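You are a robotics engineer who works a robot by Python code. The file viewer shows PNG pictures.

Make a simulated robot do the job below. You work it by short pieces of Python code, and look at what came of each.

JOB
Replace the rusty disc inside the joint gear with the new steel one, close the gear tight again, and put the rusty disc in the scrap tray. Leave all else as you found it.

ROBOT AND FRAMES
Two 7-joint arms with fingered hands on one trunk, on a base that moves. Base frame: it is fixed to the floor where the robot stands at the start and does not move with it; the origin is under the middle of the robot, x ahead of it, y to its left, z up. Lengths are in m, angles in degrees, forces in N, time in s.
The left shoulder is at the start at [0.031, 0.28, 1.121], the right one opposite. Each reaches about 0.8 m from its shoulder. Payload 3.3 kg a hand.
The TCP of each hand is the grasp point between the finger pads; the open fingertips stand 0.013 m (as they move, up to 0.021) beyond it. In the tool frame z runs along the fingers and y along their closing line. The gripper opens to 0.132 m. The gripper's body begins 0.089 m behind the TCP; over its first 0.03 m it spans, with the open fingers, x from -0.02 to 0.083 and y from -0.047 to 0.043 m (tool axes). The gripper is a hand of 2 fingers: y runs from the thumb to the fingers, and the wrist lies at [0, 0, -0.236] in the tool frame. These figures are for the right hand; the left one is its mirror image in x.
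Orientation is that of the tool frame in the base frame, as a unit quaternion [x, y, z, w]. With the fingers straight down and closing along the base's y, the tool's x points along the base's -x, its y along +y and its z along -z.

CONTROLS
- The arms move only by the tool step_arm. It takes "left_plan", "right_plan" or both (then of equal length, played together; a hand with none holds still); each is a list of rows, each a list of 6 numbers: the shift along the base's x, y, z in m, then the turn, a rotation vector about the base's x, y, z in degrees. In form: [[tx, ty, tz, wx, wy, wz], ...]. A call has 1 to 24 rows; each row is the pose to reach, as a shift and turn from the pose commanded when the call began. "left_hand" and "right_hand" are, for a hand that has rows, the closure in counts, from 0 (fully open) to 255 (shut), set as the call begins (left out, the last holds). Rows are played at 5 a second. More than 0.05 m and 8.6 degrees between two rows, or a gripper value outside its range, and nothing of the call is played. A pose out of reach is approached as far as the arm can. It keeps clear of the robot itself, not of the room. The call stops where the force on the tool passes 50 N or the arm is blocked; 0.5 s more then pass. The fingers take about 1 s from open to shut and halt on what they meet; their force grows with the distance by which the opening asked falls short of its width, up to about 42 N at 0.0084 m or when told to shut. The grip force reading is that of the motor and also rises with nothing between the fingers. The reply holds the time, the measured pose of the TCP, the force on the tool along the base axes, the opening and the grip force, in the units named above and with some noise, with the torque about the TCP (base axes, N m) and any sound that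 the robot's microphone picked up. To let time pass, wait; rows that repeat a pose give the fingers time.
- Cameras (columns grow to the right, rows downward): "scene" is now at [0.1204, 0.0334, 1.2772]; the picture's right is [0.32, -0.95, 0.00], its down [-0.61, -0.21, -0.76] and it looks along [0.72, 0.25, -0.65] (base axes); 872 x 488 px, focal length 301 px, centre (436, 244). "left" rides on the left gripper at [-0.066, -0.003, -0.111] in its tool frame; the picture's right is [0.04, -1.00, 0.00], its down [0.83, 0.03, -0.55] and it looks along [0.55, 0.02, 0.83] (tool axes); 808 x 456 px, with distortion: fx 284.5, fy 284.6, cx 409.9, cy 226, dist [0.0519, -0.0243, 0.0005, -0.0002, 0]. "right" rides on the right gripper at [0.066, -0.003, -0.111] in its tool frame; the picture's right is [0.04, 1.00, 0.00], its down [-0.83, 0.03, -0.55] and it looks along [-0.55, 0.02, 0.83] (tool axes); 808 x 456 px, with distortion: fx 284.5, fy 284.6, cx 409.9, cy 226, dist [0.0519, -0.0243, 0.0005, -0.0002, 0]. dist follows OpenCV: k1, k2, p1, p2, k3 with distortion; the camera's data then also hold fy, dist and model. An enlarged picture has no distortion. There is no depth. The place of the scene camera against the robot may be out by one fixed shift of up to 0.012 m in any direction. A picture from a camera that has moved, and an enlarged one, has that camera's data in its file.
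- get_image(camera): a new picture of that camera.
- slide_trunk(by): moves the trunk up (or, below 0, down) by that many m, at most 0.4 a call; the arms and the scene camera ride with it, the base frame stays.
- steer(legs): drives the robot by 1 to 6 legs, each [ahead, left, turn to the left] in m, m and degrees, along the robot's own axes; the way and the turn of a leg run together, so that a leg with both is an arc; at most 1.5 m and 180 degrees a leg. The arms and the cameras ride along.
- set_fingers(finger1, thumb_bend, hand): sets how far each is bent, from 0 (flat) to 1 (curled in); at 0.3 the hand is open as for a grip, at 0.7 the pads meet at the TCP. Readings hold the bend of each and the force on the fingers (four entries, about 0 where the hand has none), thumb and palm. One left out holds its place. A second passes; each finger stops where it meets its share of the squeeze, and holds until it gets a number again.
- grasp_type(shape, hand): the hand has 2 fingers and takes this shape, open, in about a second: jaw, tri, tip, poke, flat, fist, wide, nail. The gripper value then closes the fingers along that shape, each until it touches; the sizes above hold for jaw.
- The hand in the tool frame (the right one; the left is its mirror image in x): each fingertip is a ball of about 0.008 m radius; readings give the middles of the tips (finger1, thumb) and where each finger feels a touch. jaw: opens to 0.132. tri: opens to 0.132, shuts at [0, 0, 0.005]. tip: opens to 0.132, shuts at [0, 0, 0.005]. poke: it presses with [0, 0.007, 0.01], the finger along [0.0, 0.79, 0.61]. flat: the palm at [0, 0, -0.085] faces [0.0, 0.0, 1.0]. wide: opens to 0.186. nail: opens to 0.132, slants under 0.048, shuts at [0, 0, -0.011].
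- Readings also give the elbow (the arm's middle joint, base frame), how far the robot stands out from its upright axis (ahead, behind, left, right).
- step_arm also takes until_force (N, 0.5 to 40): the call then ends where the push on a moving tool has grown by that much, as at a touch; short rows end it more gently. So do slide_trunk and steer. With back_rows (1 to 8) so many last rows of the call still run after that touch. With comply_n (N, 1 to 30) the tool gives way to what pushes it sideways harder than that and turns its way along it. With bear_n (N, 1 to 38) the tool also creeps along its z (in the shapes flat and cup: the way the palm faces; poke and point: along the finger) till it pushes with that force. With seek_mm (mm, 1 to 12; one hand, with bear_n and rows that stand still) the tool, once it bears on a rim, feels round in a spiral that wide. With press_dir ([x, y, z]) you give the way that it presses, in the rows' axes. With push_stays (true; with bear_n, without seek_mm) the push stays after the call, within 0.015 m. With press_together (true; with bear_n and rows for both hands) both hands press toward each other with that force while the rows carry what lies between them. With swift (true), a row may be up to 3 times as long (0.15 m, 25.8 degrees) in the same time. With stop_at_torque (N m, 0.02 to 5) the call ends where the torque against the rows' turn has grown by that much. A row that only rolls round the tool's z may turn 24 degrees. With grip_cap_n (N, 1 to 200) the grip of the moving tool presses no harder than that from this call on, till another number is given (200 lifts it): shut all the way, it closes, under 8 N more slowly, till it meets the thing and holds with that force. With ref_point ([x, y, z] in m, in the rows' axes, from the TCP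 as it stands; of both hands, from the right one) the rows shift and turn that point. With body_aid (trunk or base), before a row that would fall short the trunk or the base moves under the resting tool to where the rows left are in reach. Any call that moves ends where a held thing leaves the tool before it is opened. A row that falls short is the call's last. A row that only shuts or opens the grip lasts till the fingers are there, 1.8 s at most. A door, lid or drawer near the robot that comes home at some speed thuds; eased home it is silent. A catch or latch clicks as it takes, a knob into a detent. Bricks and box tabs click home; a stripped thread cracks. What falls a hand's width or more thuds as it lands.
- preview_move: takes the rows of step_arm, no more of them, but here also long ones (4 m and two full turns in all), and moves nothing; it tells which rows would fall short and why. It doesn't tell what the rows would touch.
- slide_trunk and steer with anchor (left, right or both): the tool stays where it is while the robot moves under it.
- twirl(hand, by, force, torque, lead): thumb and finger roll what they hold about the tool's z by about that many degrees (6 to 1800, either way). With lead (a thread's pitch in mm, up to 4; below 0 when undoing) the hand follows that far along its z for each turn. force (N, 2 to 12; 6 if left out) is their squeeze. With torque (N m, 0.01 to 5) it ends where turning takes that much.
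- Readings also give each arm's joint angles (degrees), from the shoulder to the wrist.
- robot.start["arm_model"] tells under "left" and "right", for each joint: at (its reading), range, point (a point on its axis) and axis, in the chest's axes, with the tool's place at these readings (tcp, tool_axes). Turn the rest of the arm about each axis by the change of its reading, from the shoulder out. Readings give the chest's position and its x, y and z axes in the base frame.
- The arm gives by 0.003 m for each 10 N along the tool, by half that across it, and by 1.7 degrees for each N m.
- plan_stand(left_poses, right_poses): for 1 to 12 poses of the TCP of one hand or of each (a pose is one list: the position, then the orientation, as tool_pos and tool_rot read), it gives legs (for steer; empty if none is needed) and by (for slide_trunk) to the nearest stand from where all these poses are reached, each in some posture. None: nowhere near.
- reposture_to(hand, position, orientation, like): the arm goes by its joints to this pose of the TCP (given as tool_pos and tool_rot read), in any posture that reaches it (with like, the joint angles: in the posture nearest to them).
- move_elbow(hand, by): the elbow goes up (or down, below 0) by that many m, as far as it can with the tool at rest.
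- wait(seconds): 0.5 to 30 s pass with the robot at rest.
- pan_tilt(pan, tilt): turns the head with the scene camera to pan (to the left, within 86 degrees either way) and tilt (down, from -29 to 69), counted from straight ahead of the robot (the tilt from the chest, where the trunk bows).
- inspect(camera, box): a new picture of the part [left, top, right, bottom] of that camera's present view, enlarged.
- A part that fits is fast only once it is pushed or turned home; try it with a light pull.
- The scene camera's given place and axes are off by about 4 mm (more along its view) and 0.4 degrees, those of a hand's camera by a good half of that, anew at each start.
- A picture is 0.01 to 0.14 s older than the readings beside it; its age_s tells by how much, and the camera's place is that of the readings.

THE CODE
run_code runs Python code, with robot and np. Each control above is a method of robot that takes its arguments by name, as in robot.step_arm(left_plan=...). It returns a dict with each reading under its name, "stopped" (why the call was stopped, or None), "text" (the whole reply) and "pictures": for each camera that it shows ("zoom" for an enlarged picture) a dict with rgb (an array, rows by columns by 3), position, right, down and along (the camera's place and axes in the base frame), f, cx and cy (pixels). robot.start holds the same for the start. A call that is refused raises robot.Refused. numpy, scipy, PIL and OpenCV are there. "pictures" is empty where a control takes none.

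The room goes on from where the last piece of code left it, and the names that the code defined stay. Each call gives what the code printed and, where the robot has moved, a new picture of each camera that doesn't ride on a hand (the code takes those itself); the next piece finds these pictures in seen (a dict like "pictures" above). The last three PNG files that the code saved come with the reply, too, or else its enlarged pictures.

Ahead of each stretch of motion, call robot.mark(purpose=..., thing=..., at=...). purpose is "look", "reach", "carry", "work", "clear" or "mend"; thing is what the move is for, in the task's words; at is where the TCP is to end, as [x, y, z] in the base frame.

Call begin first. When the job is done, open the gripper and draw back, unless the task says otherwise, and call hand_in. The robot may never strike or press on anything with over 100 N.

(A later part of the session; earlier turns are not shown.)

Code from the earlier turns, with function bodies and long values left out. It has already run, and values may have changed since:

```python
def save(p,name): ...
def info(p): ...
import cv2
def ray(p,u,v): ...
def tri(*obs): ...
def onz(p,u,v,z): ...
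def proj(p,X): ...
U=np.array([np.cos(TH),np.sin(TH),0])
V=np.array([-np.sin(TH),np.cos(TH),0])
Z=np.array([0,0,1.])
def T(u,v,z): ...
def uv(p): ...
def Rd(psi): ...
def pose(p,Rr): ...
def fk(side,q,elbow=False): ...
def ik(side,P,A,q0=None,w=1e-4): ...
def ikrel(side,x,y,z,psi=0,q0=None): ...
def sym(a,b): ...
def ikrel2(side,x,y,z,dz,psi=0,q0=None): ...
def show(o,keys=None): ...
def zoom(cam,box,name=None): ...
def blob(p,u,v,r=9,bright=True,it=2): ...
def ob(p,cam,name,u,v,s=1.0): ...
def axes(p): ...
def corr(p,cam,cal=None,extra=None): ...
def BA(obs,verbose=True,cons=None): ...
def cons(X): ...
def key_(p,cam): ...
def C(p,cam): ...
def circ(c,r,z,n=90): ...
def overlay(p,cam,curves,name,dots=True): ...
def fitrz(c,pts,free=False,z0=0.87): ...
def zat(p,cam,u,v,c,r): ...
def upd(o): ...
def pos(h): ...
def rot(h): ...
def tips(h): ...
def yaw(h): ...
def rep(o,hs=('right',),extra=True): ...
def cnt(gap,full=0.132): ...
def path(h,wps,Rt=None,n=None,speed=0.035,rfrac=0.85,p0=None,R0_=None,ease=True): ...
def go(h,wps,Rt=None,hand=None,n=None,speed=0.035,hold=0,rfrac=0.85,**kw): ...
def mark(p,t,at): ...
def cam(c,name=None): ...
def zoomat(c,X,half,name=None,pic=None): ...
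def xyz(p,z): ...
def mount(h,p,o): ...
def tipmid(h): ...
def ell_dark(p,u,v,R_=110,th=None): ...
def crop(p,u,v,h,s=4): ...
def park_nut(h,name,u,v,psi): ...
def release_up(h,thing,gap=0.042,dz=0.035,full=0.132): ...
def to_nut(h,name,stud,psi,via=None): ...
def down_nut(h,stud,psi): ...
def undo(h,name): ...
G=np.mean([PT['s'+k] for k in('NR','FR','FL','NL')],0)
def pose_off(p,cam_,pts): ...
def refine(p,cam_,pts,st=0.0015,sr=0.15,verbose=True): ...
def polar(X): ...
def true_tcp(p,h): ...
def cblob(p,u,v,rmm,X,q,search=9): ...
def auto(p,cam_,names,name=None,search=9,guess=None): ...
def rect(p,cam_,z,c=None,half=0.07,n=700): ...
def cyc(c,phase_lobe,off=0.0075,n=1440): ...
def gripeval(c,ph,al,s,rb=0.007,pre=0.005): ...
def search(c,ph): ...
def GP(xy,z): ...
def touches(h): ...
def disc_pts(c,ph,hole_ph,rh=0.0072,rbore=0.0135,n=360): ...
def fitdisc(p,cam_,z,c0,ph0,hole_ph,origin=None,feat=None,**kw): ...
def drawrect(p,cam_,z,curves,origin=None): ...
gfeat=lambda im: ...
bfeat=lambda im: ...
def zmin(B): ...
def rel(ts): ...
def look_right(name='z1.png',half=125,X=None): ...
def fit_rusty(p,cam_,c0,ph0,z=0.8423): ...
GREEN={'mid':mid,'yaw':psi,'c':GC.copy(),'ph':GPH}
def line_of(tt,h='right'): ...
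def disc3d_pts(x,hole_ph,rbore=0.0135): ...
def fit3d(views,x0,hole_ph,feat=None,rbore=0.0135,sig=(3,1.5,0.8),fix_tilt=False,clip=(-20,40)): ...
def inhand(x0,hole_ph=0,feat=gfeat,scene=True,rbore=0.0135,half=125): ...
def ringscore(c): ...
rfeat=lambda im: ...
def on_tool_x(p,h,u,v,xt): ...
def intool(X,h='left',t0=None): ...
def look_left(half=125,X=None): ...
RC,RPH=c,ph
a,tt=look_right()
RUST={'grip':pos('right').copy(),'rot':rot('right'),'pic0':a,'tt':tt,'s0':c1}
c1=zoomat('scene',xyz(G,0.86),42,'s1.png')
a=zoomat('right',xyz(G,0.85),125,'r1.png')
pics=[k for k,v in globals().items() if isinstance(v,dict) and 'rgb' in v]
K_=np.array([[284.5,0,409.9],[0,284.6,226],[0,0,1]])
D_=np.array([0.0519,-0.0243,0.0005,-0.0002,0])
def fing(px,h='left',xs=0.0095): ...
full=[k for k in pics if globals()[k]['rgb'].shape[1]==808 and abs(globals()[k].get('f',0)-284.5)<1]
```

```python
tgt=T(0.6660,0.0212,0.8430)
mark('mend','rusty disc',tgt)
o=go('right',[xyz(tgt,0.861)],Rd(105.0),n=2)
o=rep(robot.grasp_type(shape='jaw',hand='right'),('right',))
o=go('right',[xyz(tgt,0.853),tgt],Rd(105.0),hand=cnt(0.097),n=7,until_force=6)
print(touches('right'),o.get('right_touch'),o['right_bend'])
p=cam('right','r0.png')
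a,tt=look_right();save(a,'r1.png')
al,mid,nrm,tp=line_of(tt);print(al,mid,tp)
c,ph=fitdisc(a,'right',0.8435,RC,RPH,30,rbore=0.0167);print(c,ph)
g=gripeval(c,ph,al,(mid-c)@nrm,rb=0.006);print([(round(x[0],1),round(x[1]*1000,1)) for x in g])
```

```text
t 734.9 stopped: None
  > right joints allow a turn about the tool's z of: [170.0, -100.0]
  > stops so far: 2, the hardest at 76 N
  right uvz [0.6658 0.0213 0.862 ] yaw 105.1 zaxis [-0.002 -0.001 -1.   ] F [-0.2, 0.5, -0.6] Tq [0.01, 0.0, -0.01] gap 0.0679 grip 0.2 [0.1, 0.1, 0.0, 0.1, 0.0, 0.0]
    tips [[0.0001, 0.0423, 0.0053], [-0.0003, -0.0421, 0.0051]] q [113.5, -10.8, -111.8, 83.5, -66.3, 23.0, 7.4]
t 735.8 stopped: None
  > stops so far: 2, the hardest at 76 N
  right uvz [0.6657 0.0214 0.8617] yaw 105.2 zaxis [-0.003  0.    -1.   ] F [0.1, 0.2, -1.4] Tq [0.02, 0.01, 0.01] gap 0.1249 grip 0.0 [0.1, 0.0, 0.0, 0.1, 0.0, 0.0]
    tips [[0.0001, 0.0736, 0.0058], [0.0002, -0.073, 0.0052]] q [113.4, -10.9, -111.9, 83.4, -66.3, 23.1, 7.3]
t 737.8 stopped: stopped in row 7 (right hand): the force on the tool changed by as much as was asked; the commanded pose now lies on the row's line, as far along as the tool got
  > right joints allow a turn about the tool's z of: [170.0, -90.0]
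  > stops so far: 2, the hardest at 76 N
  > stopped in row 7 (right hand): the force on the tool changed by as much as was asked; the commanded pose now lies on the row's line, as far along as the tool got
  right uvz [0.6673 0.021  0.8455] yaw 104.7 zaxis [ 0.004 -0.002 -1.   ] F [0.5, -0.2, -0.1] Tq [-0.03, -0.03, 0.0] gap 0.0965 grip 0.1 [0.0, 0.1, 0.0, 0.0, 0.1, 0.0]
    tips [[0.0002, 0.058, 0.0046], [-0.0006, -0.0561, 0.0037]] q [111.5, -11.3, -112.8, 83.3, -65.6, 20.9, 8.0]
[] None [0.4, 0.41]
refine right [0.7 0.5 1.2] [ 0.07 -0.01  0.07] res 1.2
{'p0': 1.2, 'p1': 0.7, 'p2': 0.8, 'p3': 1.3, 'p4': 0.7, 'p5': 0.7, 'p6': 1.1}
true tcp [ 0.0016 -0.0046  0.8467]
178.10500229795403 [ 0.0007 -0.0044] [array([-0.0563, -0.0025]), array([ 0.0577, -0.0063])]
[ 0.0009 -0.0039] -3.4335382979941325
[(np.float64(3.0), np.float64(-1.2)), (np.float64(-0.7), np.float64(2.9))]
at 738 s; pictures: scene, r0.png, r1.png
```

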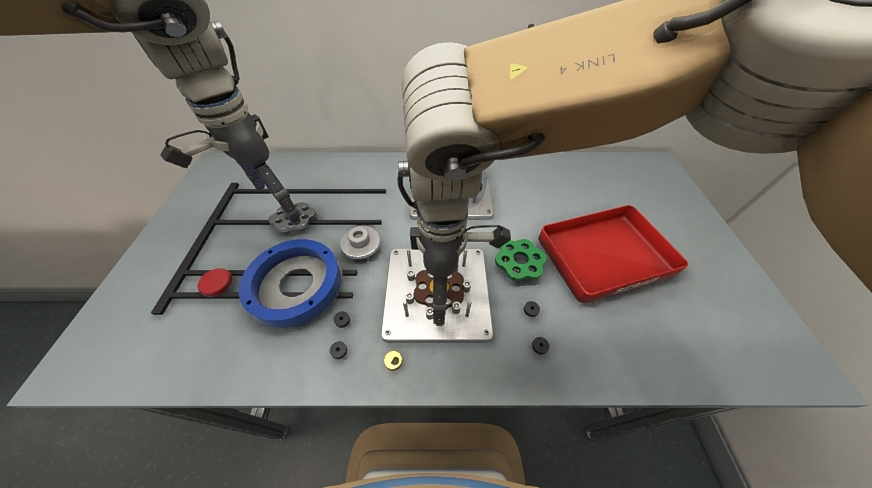

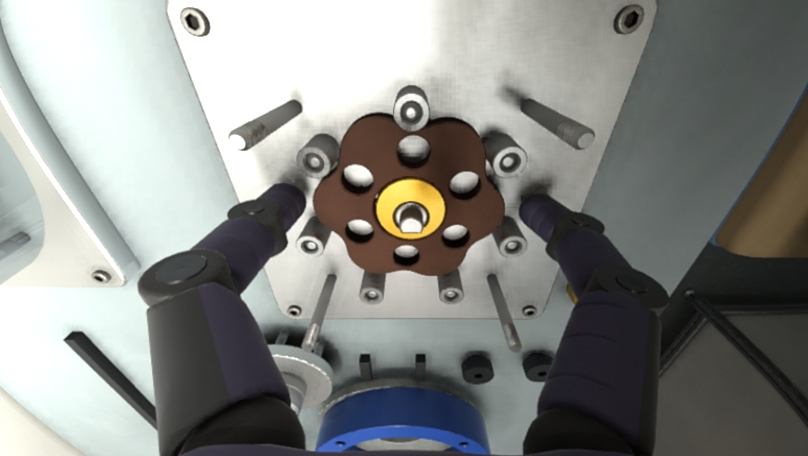

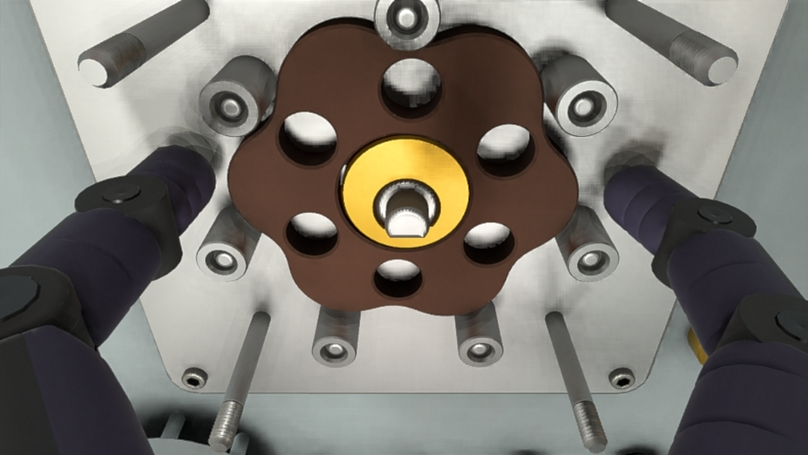

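```python
RC,RPH=c,ph
o=go('right',[T(0.6665,0.0212,0.866)],Rd(105.0),n=3)
o=rep(robot.set_fingers(finger1=0.17,thumb_bend=0.17,hand='right'),('right',))
print(o['right_bend'],o['right_shape'])
p=cam('right','r0.png')
```

```text
t 738.7 stopped: None
  > right joints allow a turn about the tool's z of: [170.0, -100.0]
  > stops so far: 2, the hardest at 76 N
  right uvz [0.6648 0.0211 0.8665] yaw 105.1 zaxis [-0.002 -0.001 -1.   ] F [-0.5, 0.3, -0.1] Tq [0.02, 0.01, 0.01] gap 0.0962 grip 0.0 [0.1, 0.0, 0.0, 0.1, 0.0, 0.1]
    tips [[0.0003, 0.0576, 0.0048], [-0.0006, -0.0561, 0.0037]] q [113.9, -10.9, -111.3, 83.1, -67.0, 23.8, 6.9]
t 740.0 stopped: None
  > left_mean force: [0.13, -0.11, -0.08]
  > right_mean force: [0.22, 0.34, 0.12]
  > stops so far: 2, the hardest at 76 N
  right uvz [0.6658 0.0212 0.8669] yaw 105.1 zaxis [-0.005 -0.003 -1.   ] F [-0.4, 0.1, 0.1] Tq [-0.02, -0.03, 0.03] gap 0.1431 grip 0.0 [0.1, 0.0, 0.0, 0.0, 0.1, 0.1]
    tips [[-0.0001, 0.086, -0.0012], [0.0012, -0.0726, 0.004]] q [114.0, -11.0, -111.3, 82.9, -67.1, 23.9, 6.8]
[0.19, 0.33] fingers
at 740 s; pictures: scene, r0.png
```

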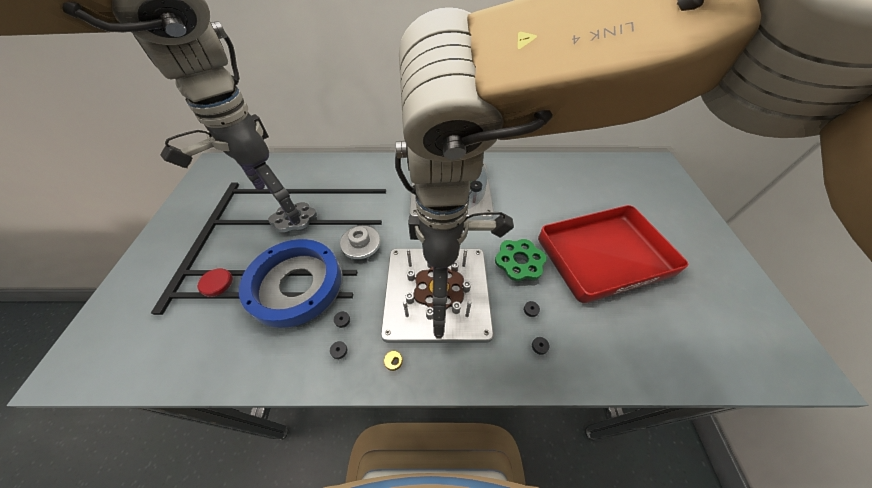

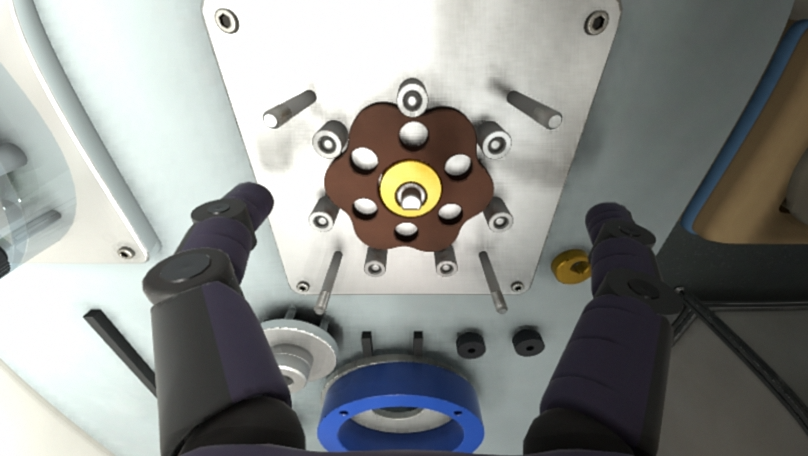

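```python
print(robot.get_image(camera='right').keys())
tp=tips('right')
za=zoomat('right',tp[0]+Z*0.015,75,'a1.png');zb=zoomat('right',tp[1]+Z*0.015,75,'a2.png')
zl=zoomat('left',xyz(G,0.84),55,'a3.png')
```

```text
dict_keys(['stopped', 'text', 'taken', 'pictures'])
at 740 s; pictures: a1.png, a2.png, a3.png
```

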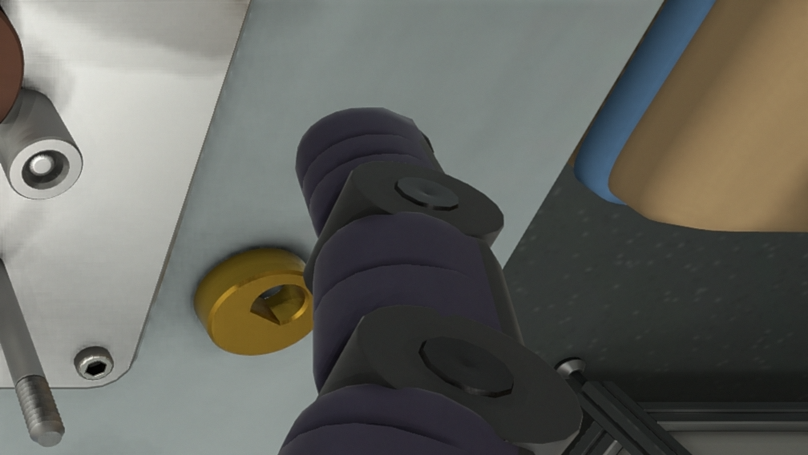

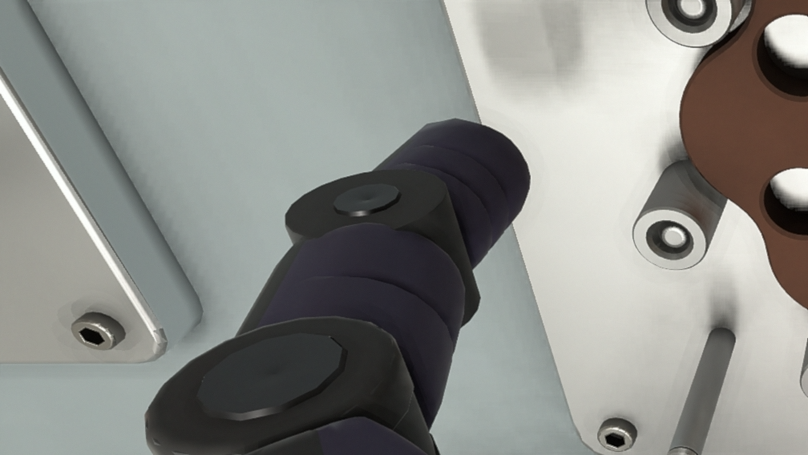

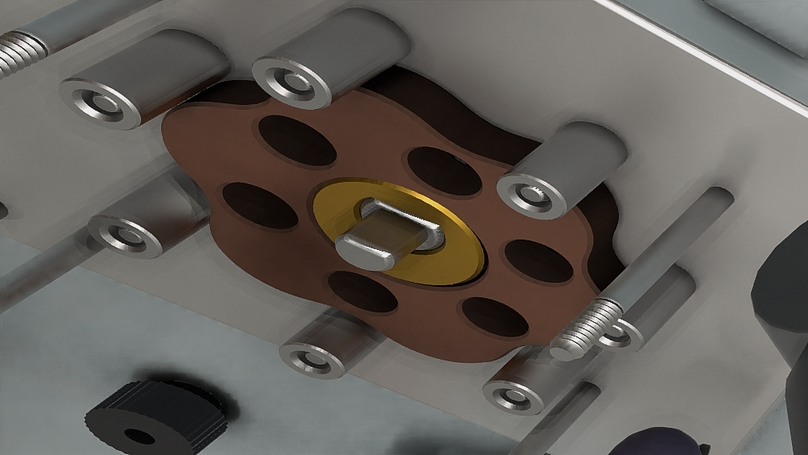

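```python
zl1=zoomat('left',tp[1]+Z*0.008,38,'a1.png')
zl2=zoomat('scene',tp[0]+Z*0.008,24,'a2.png')
q=C(zl1,'left');print(proj(q,tp[1]),proj(q,tp[1]-Z*0.008),proj(q,tp[1]-Z*0.008+U*0.005), np.linalg.norm(np.array(q['position'])-tp[1]),q['f'])
```

```text
[449.4026 178.4966] [486.1649 134.4505] [518.9143 148.4434] 0.3694454603053051 1735.1
at 740 s; pictures: a1.png, a2.png
```

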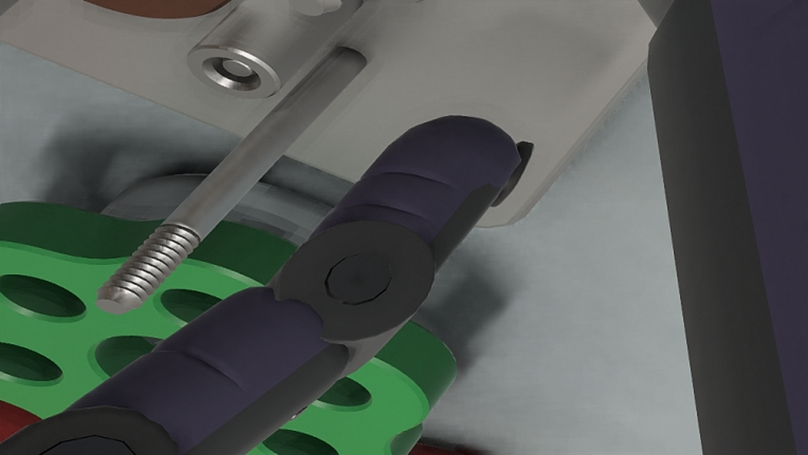

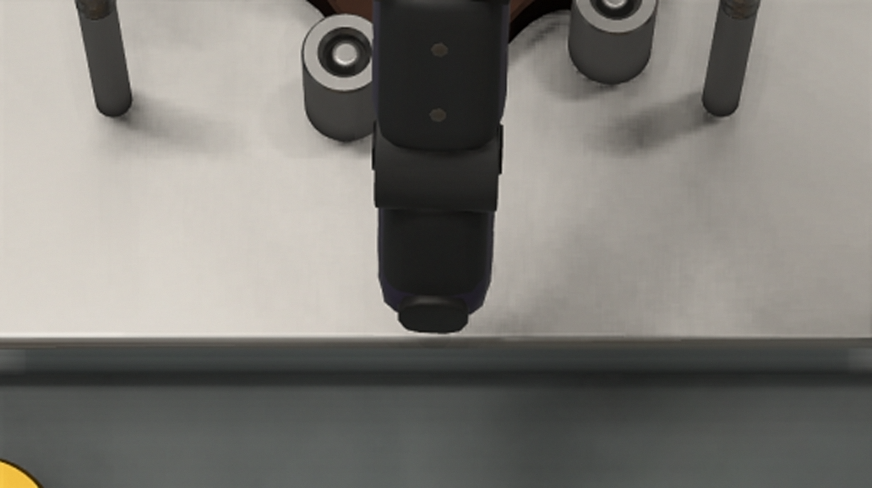

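```python
pf=cam('right');q=C(pf,'right')
Rt_=rot('right').inv();cp=Rt_.apply(np.array(pf['position'])-pos('right'));ax=[Rt_.apply(np.array(pf[k])) for k in('right','down','along')]
print(cp,ax, za['along'],pf['along'],za['cx'],za['cy'],za['f'])
cp2=Rt_.apply(np.array(q['position'])-pos('right'));ax2=[Rt_.apply(np.array(q[k])) for k in('right','down','along')];print(cp2,ax2)
def fj(p,px,xs=0.0092):
    ray=ax2[0]*(px[0]-p['cx'])/p['f']+ax2[1]*(px[1]-p['cy'])/p['f']+ax2[2]
    t=(xs-cp2[0])/ray[0];return (cp2+t*ray)[1:]
for nm,p_,px,tip in [('f1 .086',za,(428,191),(0.086,-0.0012)),('th .0726',zb,(366,199),(-0.0726,0.004)),
   ('f1 .058',a,(711,219),(0.058,0.0046)),('th .056',a,(118,194),(-0.0561,0.0037)),
   ('f1 .040',RUST['pic0'],(653,220),(0.0402,0.0057)),('th .040',RUST['pic0'],(187,208),(-0.0404,0.0053)),
   ('f1 green',GREEN['pic0'],(666,253),(0.049,0.005)),('th green',GREEN['pic0'],(162,239),(-0.05,0.005))]:
    j=fj(p_,px);d=np.array(tip)-j;print(nm,j.round(4),'len',np.linalg.norm(d).round(4),'slant in',np.degrees(np.arctan2(-np.sign(tip[0])*d[0],d[1])).round(1))
```

```text
[ 0.0676 -0.0018 -0.1115] [array([0.0424, 0.9991, 0.    ]), array([-0.8311,  0.0352, -0.555 ]), array([-0.5546,  0.0235,  0.8318])] [-0.1703  0.5253 -0.8337] [-0.1703  0.5253 -0.8337] -232.3 179.4 870.4
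[ 0.0666 -0.0022 -0.1102] [array([0.0429, 0.9991, 0.002 ]), array([-0.8311,  0.0368, -0.5548]), array([-0.5544,  0.0221,  0.832 ])]
f1 .086 [ 0.0818 -0.0213] len 0.0205 slant in -11.7
th .0726 [-0.0713 -0.017 ] len 0.021 slant in -3.7
f1 .058 [ 0.0647 -0.0179] len 0.0234 slant in 16.6
th .056 [-0.0592 -0.0168] len 0.0207 slant in 8.7
f1 .040 [ 0.0539 -0.014 ] len 0.024 slant in 34.8
th .040 [-0.0452 -0.0163] len 0.0221 slant in 12.6
f1 green [ 0.0556 -0.0149] len 0.021 slant in 18.2
th green [-0.0509 -0.0169] len 0.022 slant in 2.3
at 740 s; pictures: none, as the robot has not moved
```

```python
st=zoomat('scene',T(0.755,-0.282,0.83),70,'a1.png')
def prev(h,wps,Rt,**k):
    rows=path(h,wps,Rt,**k);o=robot.preview_move(**{h+'_plan':rows});print(o['text'][:500])
prev('right',[T(0.680,0.0212,0.860),T(0.680,0.0212,0.844)],Rd(105),n=4)
prev('right',[T(0.680,0.0212,0.90),T(0.72,-0.15,0.905),T(0.75,-0.28,0.88),T(0.75,-0.28,0.84)],Rd(105),n=12)
```

```text
every row is in reach
right fingertips at the last pose, as now bent (base frame): [[0.561, 0.196, 0.844], [0.714, 0.237, 0.84]]
every row is in reach
right fingertips at the last pose, as now bent (base frame): [[0.716, -0.071, 0.84], [0.869, -0.031, 0.836]]
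at 740 s; pictures: scene, a1.png
```

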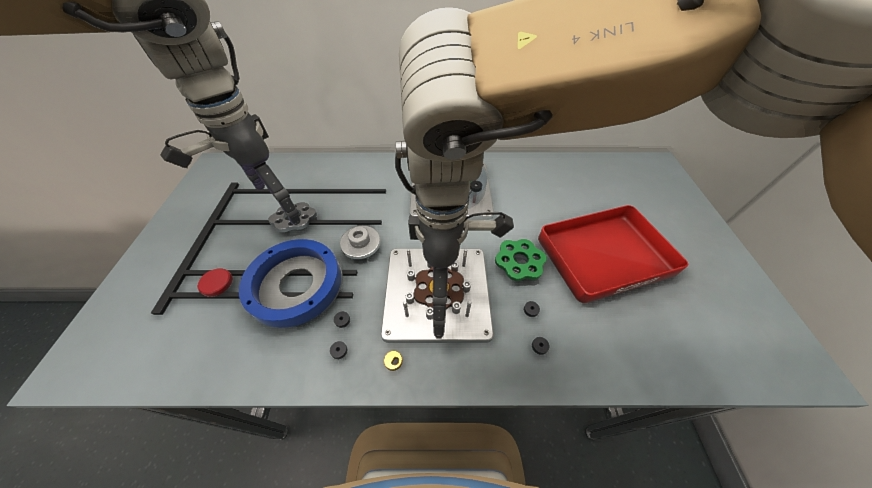

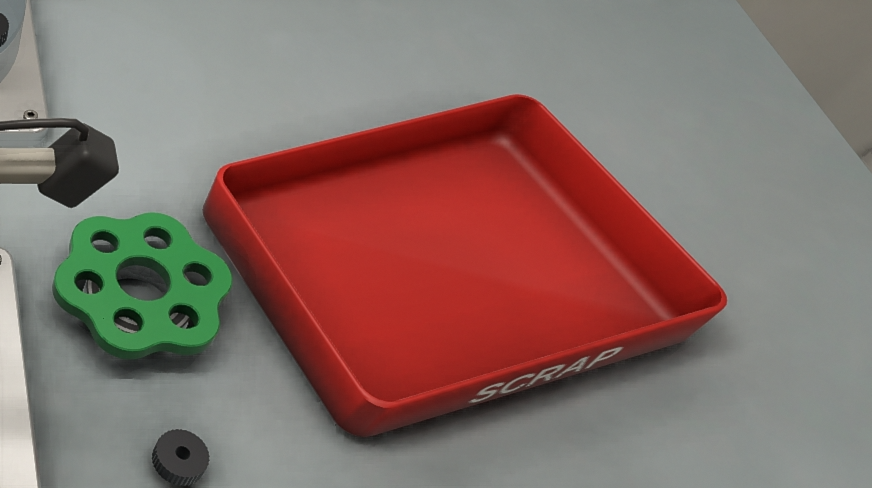

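```python
q=C(st,'scene')
for zr in(0.845,0.85,0.855):
    cs=[uv(onz(q,u_,v_,zr)) if True else None for u_,v_ in[(218,165),(528,92),(732,303),(372,410)]]
    print(zr,np.round(cs,3)[:,:2].tolist(),np.mean(cs,0))
cs=[uv(onz(q,u_,v_,0.8205)) for u_,v_ in[(201,213),(352,441),(692,340)]];print(np.round(cs,3))
o=rep(robot.set_fingers(finger1=0.33,thumb_bend=0.495,hand='right'),('right',))
print(o['right_bend'],[uv(t_) for t_ in tips('right')])
```

```text
0.845 [[0.797, -0.172], [0.854, -0.361], [0.709, -0.405], [0.649, -0.211]] [ 0.7523 -0.2873  0.845 ]
0.85 [[0.793, -0.17], [0.849, -0.357], [0.706, -0.4], [0.647, -0.208]] [ 0.7485 -0.2837  0.85  ]
0.855 [[0.788, -0.167], [0.844, -0.352], [0.702, -0.395], [0.644, -0.206]] [ 0.7446 -0.28    0.855 ]
[[ 0.783 -0.167  0.82 ]
 [ 0.646 -0.21   0.82 ]
 [ 0.703 -0.398  0.82 ]]
t 741.3 stopped: None
  > left_mean force: [-0.04, 0.01, 0.07]
  > right_mean force: [0.13, -0.09, -0.16]
  > stops so far: 2, the hardest at 76 N
  right uvz [0.6658 0.0212 0.8669] yaw 105.1 zaxis [-0.005 -0.003 -1.   ] F [0.0, 0.0, 0.0] Tq [-0.03, -0.02, -0.03] gap 0.1109 grip 0.0 [0.0, 0.0, 0.0, 0.1, 0.0, 0.0]
    tips [[-0.0005, 0.0692, 0.0051], [0.0003, -0.0577, 0.0072]] q [114.0, -11.0, -111.3, 82.9, -67.1, 23.9, 6.8]
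[0.33, 0.36] [array([0.5966, 0.0239, 0.8621]), array([0.7234, 0.0189, 0.8594])]
at 741 s; pictures: scene
```

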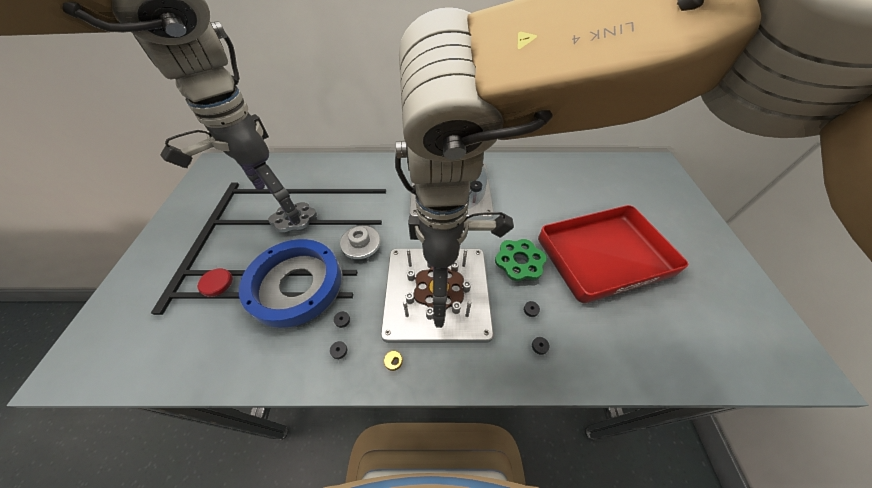

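```python
p=cam('right','r0.png');tp=tips('right')
zb=zoomat('right',tp[1]+Z*0.015,75,'a2.png')
zl1=zoomat('left',tp[1]+Z*0.008,38,'a1.png')
print(o['text'])
```

```text
t: 741.3
left_tool_pos: [0.6678, 0.5192, 0.9153]
left_tool_rot: [0.974, -0.226, 0.003, 0.001]
left_wrist_force: [0.3, -0.2, -0.3]
left_mean force: [-0.04, 0.01, 0.07]
left_torque: [0.0, 0.0, -0.03]
left_finger_gap: 0.0997
left_finger_force: 0.1
left_shape: nail
left_bend: [0.39, 0.41]
left_finger forces: [0.0, 0.0, 0.0, 0.0, 0.0, 0.0]
left_fingertips: [[0.0006, 0.0587, 0.006], [0.0, -0.0584, 0.0053]]
left_joint angles: [122.0, 16.7, -133.5, 71.7, -65.5, 36.9, 9.1]
left_elbow: [0.4493, 0.53, 1.259]
right_tool_pos: [0.6305, 0.2149, 0.8669]
right_tool_rot: [0.794, -0.608, 0.0, 0.003]
right_wrist_force: [0.0, 0.0, 0.0]
right_mean force: [0.13, -0.09, -0.16]
right_torque: [-0.03, -0.02, -0.03]
right_finger_gap: 0.1109
right_finger_force: 0.0
right_shape: fingers
right_bend: [0.33, 0.36]
right_finger forces: [0.0, 0.0, 0.0, 0.1, 0.0, 0.0]
right_fingertips: [[-0.0005, 0.0692, 0.0051], [0.0003, -0.0577, 0.0072]]
right_joint angles: [114.0, -11.0, -111.3, 82.9, -67.1, 23.9, 6.8]
right_elbow: [0.6173, 0.0115, 1.2297]
trunk travel left (down, up): [-0.418, 0.343]
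robot x, y, heading: [0.2779, 0.1143, 17.2]
stands out: [0.554, 0.289, 0.422, 0.34]
chest position: [0.2905, 0.1201, 1.1357]
chest axes: [[0.9541, 0.2955, -0.0491], [-0.2959, 0.9552, -0.0012], [0.0466, 0.0156, 0.9988]]
head pan, tilt: [-0.1, 52.1]
stops so far: 2, the hardest at 76 N
at 741 s; pictures: r0.png, a2.png, a1.png
```

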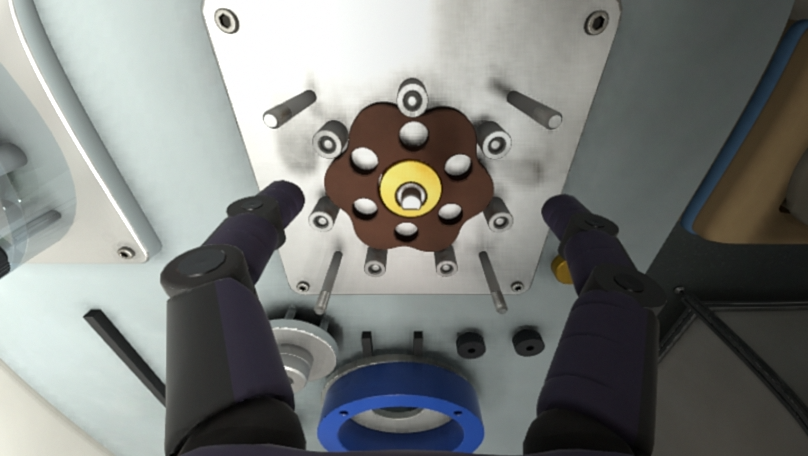

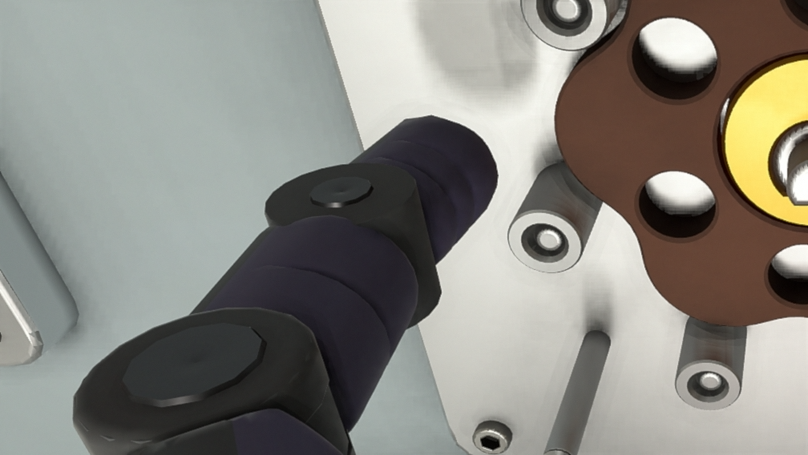

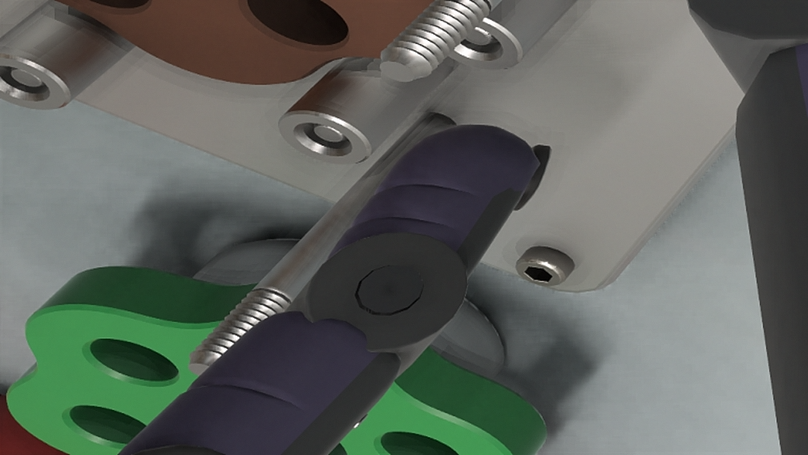

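```python
print(fj(zb,(341,190)))
o=rep(robot.set_fingers(thumb_bend=0.62,hand='right'),('right',))
print(o['right_bend'],[uv(t_) for t_ in tips('right')])
p=cam('right','r0.png');tp=tips('right')
zb=zoomat('right',tp[1]+Z*0.015,75,'a2.png')
zl1=zoomat('left',tp[1]+Z*0.008,38,'a1.png')
```

```text
[-0.0607 -0.0132]
t 742.5 stopped: None
  > left_mean force: [-0.11, 0.09, -0.1]
  > right_mean force: [-0.15, 0.02, -0.25]
  > stops so far: 2, the hardest at 76 N
  right uvz [0.6658 0.0212 0.8669] yaw 105.1 zaxis [-0.005 -0.003 -1.   ] F [0.5, -0.7, -0.4] Tq [0.03, 0.0, 0.01] gap 0.0754 grip 0.0 [0.0, 0.0, 0.0, 0.0, 0.0, 0.1]
    tips [[-0.0005, 0.0692, 0.0051], [-0.0002, -0.0221, 0.0049]] q [114.0, -11.0, -111.3, 82.9, -67.1, 23.9, 6.8]
[0.33, 0.62] [array([0.5966, 0.0239, 0.8621]), array([0.6879, 0.0206, 0.8619])]
at 743 s; pictures: scene, r0.png, a2.png, a1.png
```

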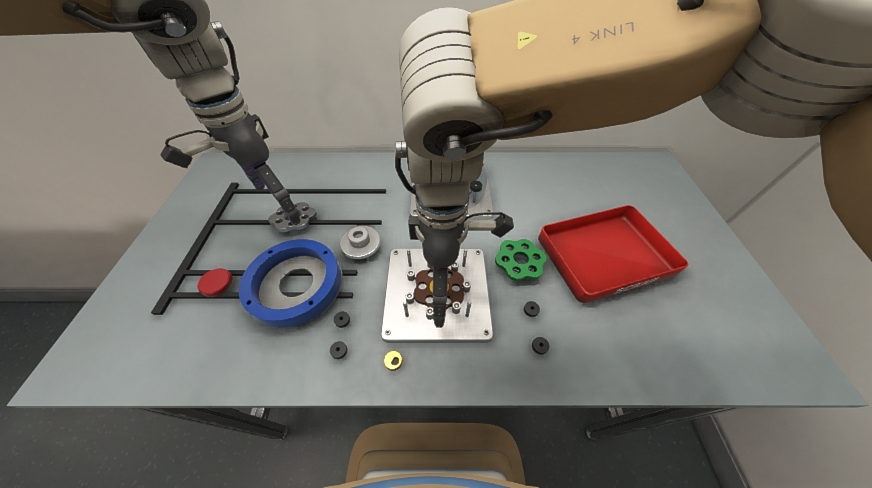

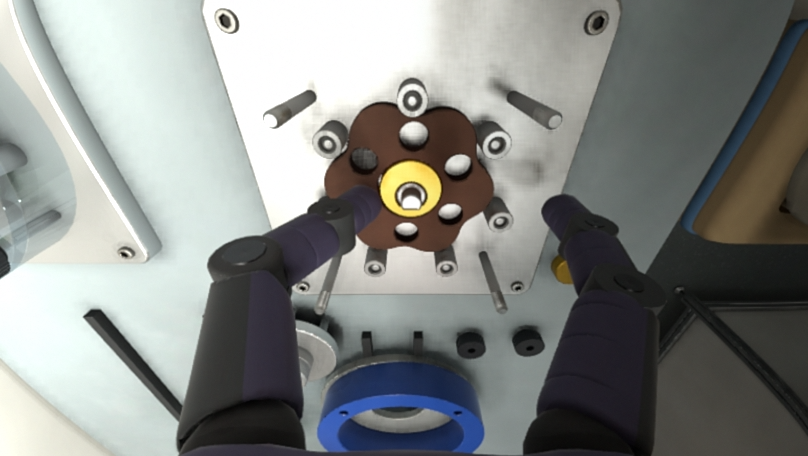

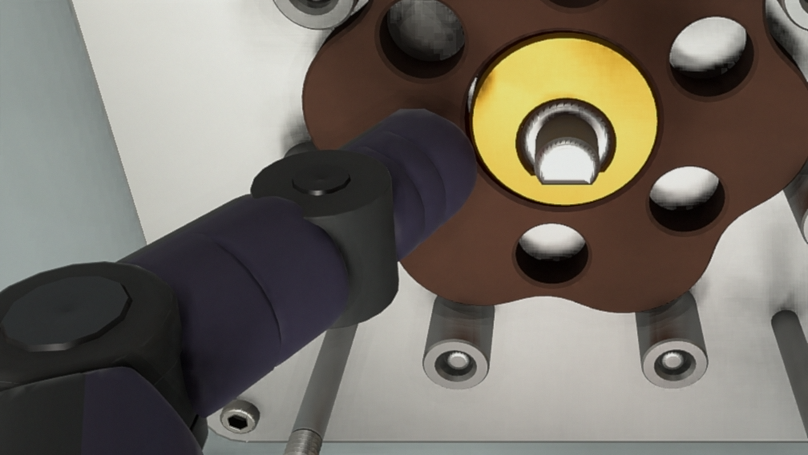

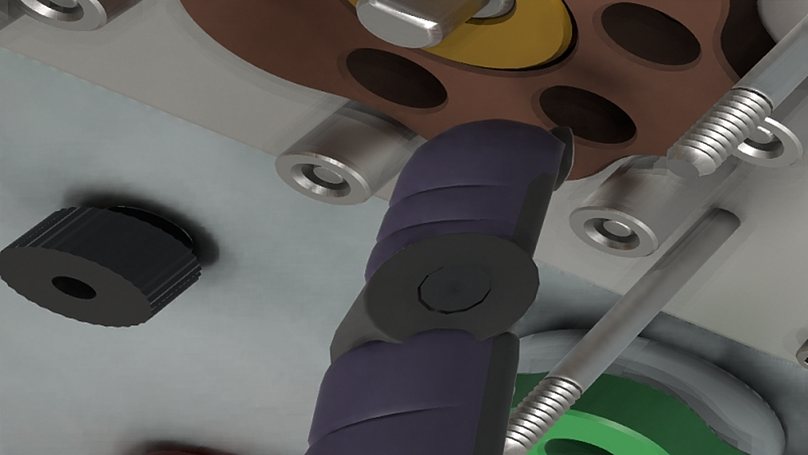

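```python
print(fj(zb,(321,179)))
o=rep(robot.set_fingers(finger1=0.305,thumb_bend=0.52,hand='right'),('right',))
print(o['right_bend'])
tl=np.array(o['right_fingertips']);print(tl)
```

```text
[-0.031  -0.0135]
t 743.6 stopped: None
  > left_mean force: [-0.03, -0.01, -0.1]
  > right_mean force: [0.26, -0.42, -0.08]
  > stops so far: 2, the hardest at 76 N
  right uvz [0.6658 0.0212 0.8669] yaw 105.1 zaxis [-0.005 -0.003 -1.   ] F [0.2, -0.2, 0.3] Tq [-0.01, -0.01, -0.01] gap 0.0969 grip 0.2 [0.0, 0.1, 0.0, 0.1, 0.1, 0.1]
    tips [[0.0002, 0.0736, 0.0056], [-0.0003, -0.0381, 0.0048]] q [114.0, -11.0, -111.3, 82.9, -67.1, 23.9, 6.8]
[0.3, 0.45]
[[ 0.0002  0.0736  0.0056]
 [-0.0003 -0.0381  0.0048]]
at 744 s; pictures: scene
```

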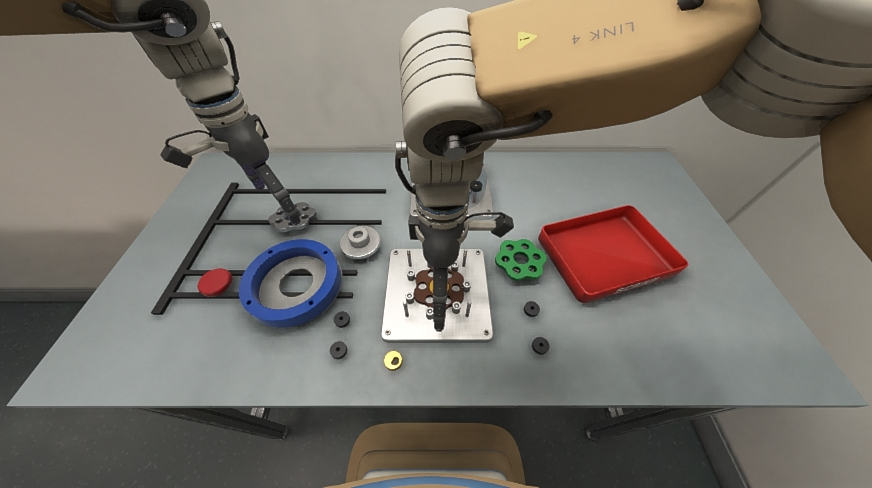

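```python
tgt=T(0.6846,0.0208,0.8428)
mark('mend','rusty disc',tgt)
o=go('right',[xyz(tgt,0.864),xyz(tgt,0.8545)],Rd(105.0),n=4,hold=1)
o=go('right',[tgt],Rd(105.0),n=7,until_force=6)
print(touches('right'),o.get('right_touch'),[uv(t_) for t_ in tips('right')])
a,tt=look_right();save(a,'r1.png')
al,mid,nrm,tp=line_of(tt);print(al,mid,tp)
c,ph=fitdisc(a,'right',0.8435,RC,RPH,30,rbore=0.0167);print(c,ph)
g=gripeval(c,ph,al,(mid-c)@nrm,rb=0.006);print([(round(x[0],1),round(x[1]*1000,1)) for x in g])
```

```text
t 744.8 stopped: None
  > right joints allow a turn about the tool's z of: [180.0, -90.0]
  > stops so far: 2, the hardest at 76 N
  right uvz [0.686  0.0205 0.8553] yaw 105.3 zaxis [ 0.003  0.007 -1.   ] F [0.2, -0.2, -0.6] Tq [-0.02, -0.03, -0.03] gap 0.0954 grip 0.0 [0.0, 0.0, 0.0, 0.0, 0.1, 0.0]
    tips [[0.0002, 0.0736, 0.0056], [0.0002, -0.0359, 0.004]] q [112.2, -11.6, -113.9, 78.4, -65.7, 23.9, 3.3]
t 746.9 stopped: stopped in row 7 (right hand): the force on the tool changed by as much as was asked; the commanded pose now lies on the row's line, as far along as the tool got
  > right_touch: [[0.0002, 0.0735, 0.013], [-0.0015, -0.0261, 0.0046]]
  > right joints allow a turn about the tool's z of: [180.0, -80.0]
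  > stops so far: 2, the hardest at 76 N
  > stopped in row 7 (right hand): the force on the tool changed by as much as was asked; the commanded pose now lies on the row's line, as far along as the tool got
  right uvz [0.6845 0.0214 0.8456] yaw 104.5 zaxis [ 0.008 -0.004 -1.   ] F [3.3, 0.3, 2.7] Tq [0.01, -0.01, -0.03] gap 0.0911 grip 1.4 [0.5, 0.0, 0.0, 0.0, 2.7, 0.1]
    tips [[0.0002, 0.0741, 0.0063], [-0.0002, -0.032, 0.0019]] q [111.0, -12.6, -114.6, 77.6, -65.7, 22.9, 4.0]
[array([0.6111, 0.0243, 0.832 ]), array([0.7106, 0.0218, 0.8412])] [[0.0002, 0.0735, 0.013], [-0.0015, -0.0261, 0.0046]] [array([0.6105, 0.0244, 0.8387]), array([0.7165, 0.0202, 0.844 ])]
refine right [ 1.2 -0.8  0.6] [ 0.18  0.06 -0.03] res 1.32
{'sFR': 1.6, 'p0': 0.9, 'p1': 1.0, 'p2': 1.4, 'p3': 0.9, 'p4': 1.4, 'p5': 0.8, 'p6': 1.3}
true tcp [ 0.0194 -0.0052  0.8464]
177.7676594362104 [-0.0016 -0.0043] [array([-0.0546, -0.0022]), array([ 0.0514, -0.0064])]
[-0.0001 -0.0036] -2.8095209691431355
[(np.float64(2.4), np.float64(-1.3)), (np.float64(1.3), np.float64(3.1))]
at 747 s; pictures: scene, r1.png
```

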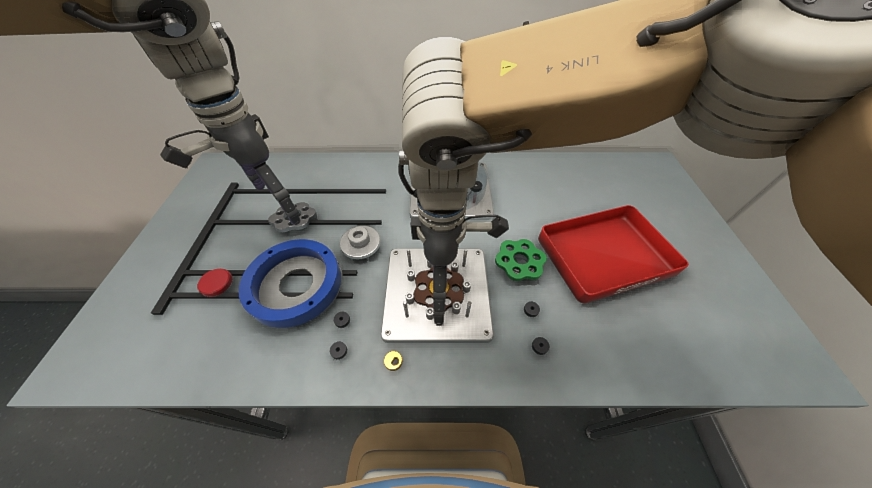

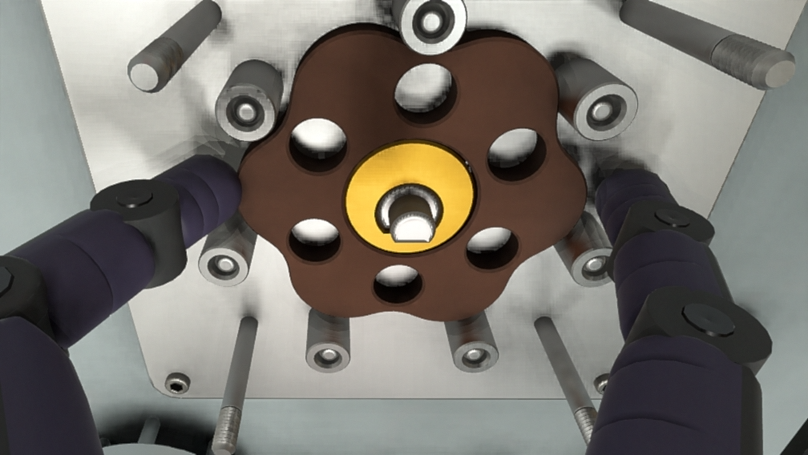

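```python
print(o['right_bend'])
o=rep(robot.set_fingers(thumb_bend=0.49,hand='right'),('right',))
print(o['right_bend'],touches('right'),[uv(t_) for t_ in tips('right')])
p=cam('right','r0.png')
```

```text
[0.3, 0.53]
t 747.9 stopped: None
  > left_mean force: [-0.11, 0.32, -0.31]
  > right_mean force: [0.17, -0.05, 0.68]
  > stops so far: 2, the hardest at 76 N
  right uvz [0.6836 0.021  0.8449] yaw 104.6 zaxis [ 0.005 -0.004 -1.   ] F [0.4, -0.4, -1.2] Tq [0.01, 0.03, 0.01] gap 0.1005 grip 0.1 [0.1, 0.0, 0.1, 0.1, 0.1, 0.0]
    tips [[0.0002, 0.0753, 0.0048], [-0.0005, -0.0416, 0.0039]] q [111.0, -12.6, -114.6, 77.7, -65.7, 22.9, 4.0]
[0.29, 0.47] [] [array([0.6084, 0.0239, 0.8397]), array([0.7252, 0.0198, 0.8412])]
at 748 s; pictures: scene, r0.png
```

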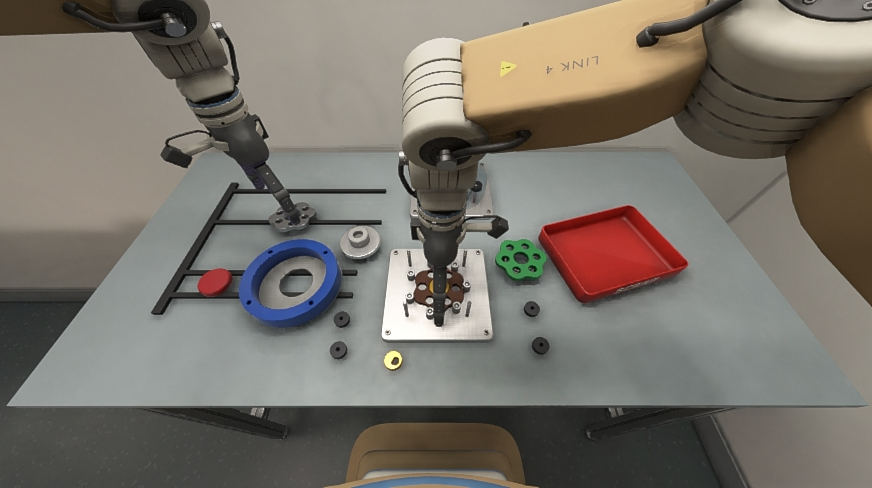

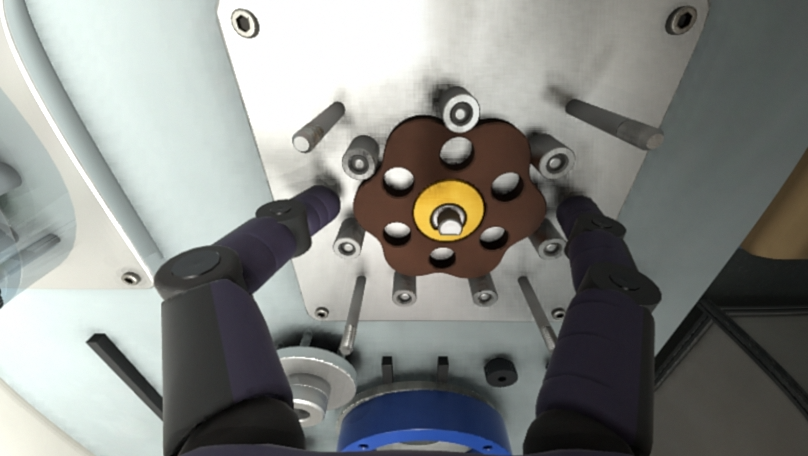

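```python
w=V*0.45
o=rep(robot.step_arm(right_plan=[[0,0,-0.001,*(w*0.5)],[0,0,-0.002,*w],[0,0,-0.002,*w]]),('right',))
print(o['right_bend'],touches('right'),[uv(t_) for t_ in tips('right')])
mark('reach','rusty disc',pos('right'))
o=rep(robot.set_fingers(finger1=0.365,thumb_bend=0.585,hand='right'),('right',))
print(o['right_bend'],touches('right'),[uv(t_) for t_ in tips('right')])
a=zoomat('right',xyz(G,0.85),125,'r1.png')
zl1=zoomat('left',tips('right')[1],45,'a1.png');zl2=zoomat('left',tips('right')[0],45,'a2.png')
```

```text
t 748.9 stopped: None
  > right_touch: [[-0.0003, 0.0744, 0.012], [-0.0003, -0.0328, 0.0095]]
  > right joints allow a turn about the tool's z of: [180.0, -80.0]
  > stops so far: 2, the hardest at 76 N
  right uvz [0.6826 0.0206 0.8443] yaw 104.6 zaxis [-0.002  0.003 -1.   ] F [0.4, -0.3, 1.3] Tq [0.01, 0.0, -0.01] gap 0.0934 grip 1.4 [0.5, 0.1, 0.0, 0.0, 1.8, 0.0]
    tips [[0.0005, 0.0734, 0.005], [0.0, -0.0344, 0.0021]] q [110.7, -12.3, -114.5, 77.5, -65.4, 23.2, 3.6]
[0.3, 0.51] [array([0.6082, 0.0241, 0.8325]), array([0.7153, 0.0196, 0.8347])] [array([0.6092, 0.0232, 0.8395]), array([0.7169, 0.0192, 0.8421])]
t 750.2 stopped: None
  > left_mean force: [0.05, -0.11, 0.12]
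  > right_mean force: [0.93, -0.38, 6.27]
  > right_touch: [[-0.0011, 0.0614, 0.0063], [-0.0008, -0.0316, 0.0088]]
  > stops so far: 2, the hardest at 76 N
  right uvz [0.6831 0.0208 0.8455] yaw 104.5 zaxis [ 0.002  0.004 -1.   ] F [-2.4, -1.0, 7.8] Tq [0.04, -0.13, 0.02] gap 0.0843 grip 10.9 [9.2, 0.0, 0.1, 0.0, 12.0, 0.0]
    tips [[-0.0005, 0.0657, 0.0036], [-0.0007, -0.0348, 0.0056]] q [111.0, -12.2, -114.3, 77.9, -65.5, 23.0, 3.9]
[0.35, 0.55] [array([0.6218, 0.0245, 0.8391]), array([0.7147, 0.0203, 0.8368])] [array([0.6175, 0.0241, 0.8418]), array([0.7179, 0.02  , 0.84  ])]
at 750 s; pictures: scene, r1.png, a1.png, a2.png
```

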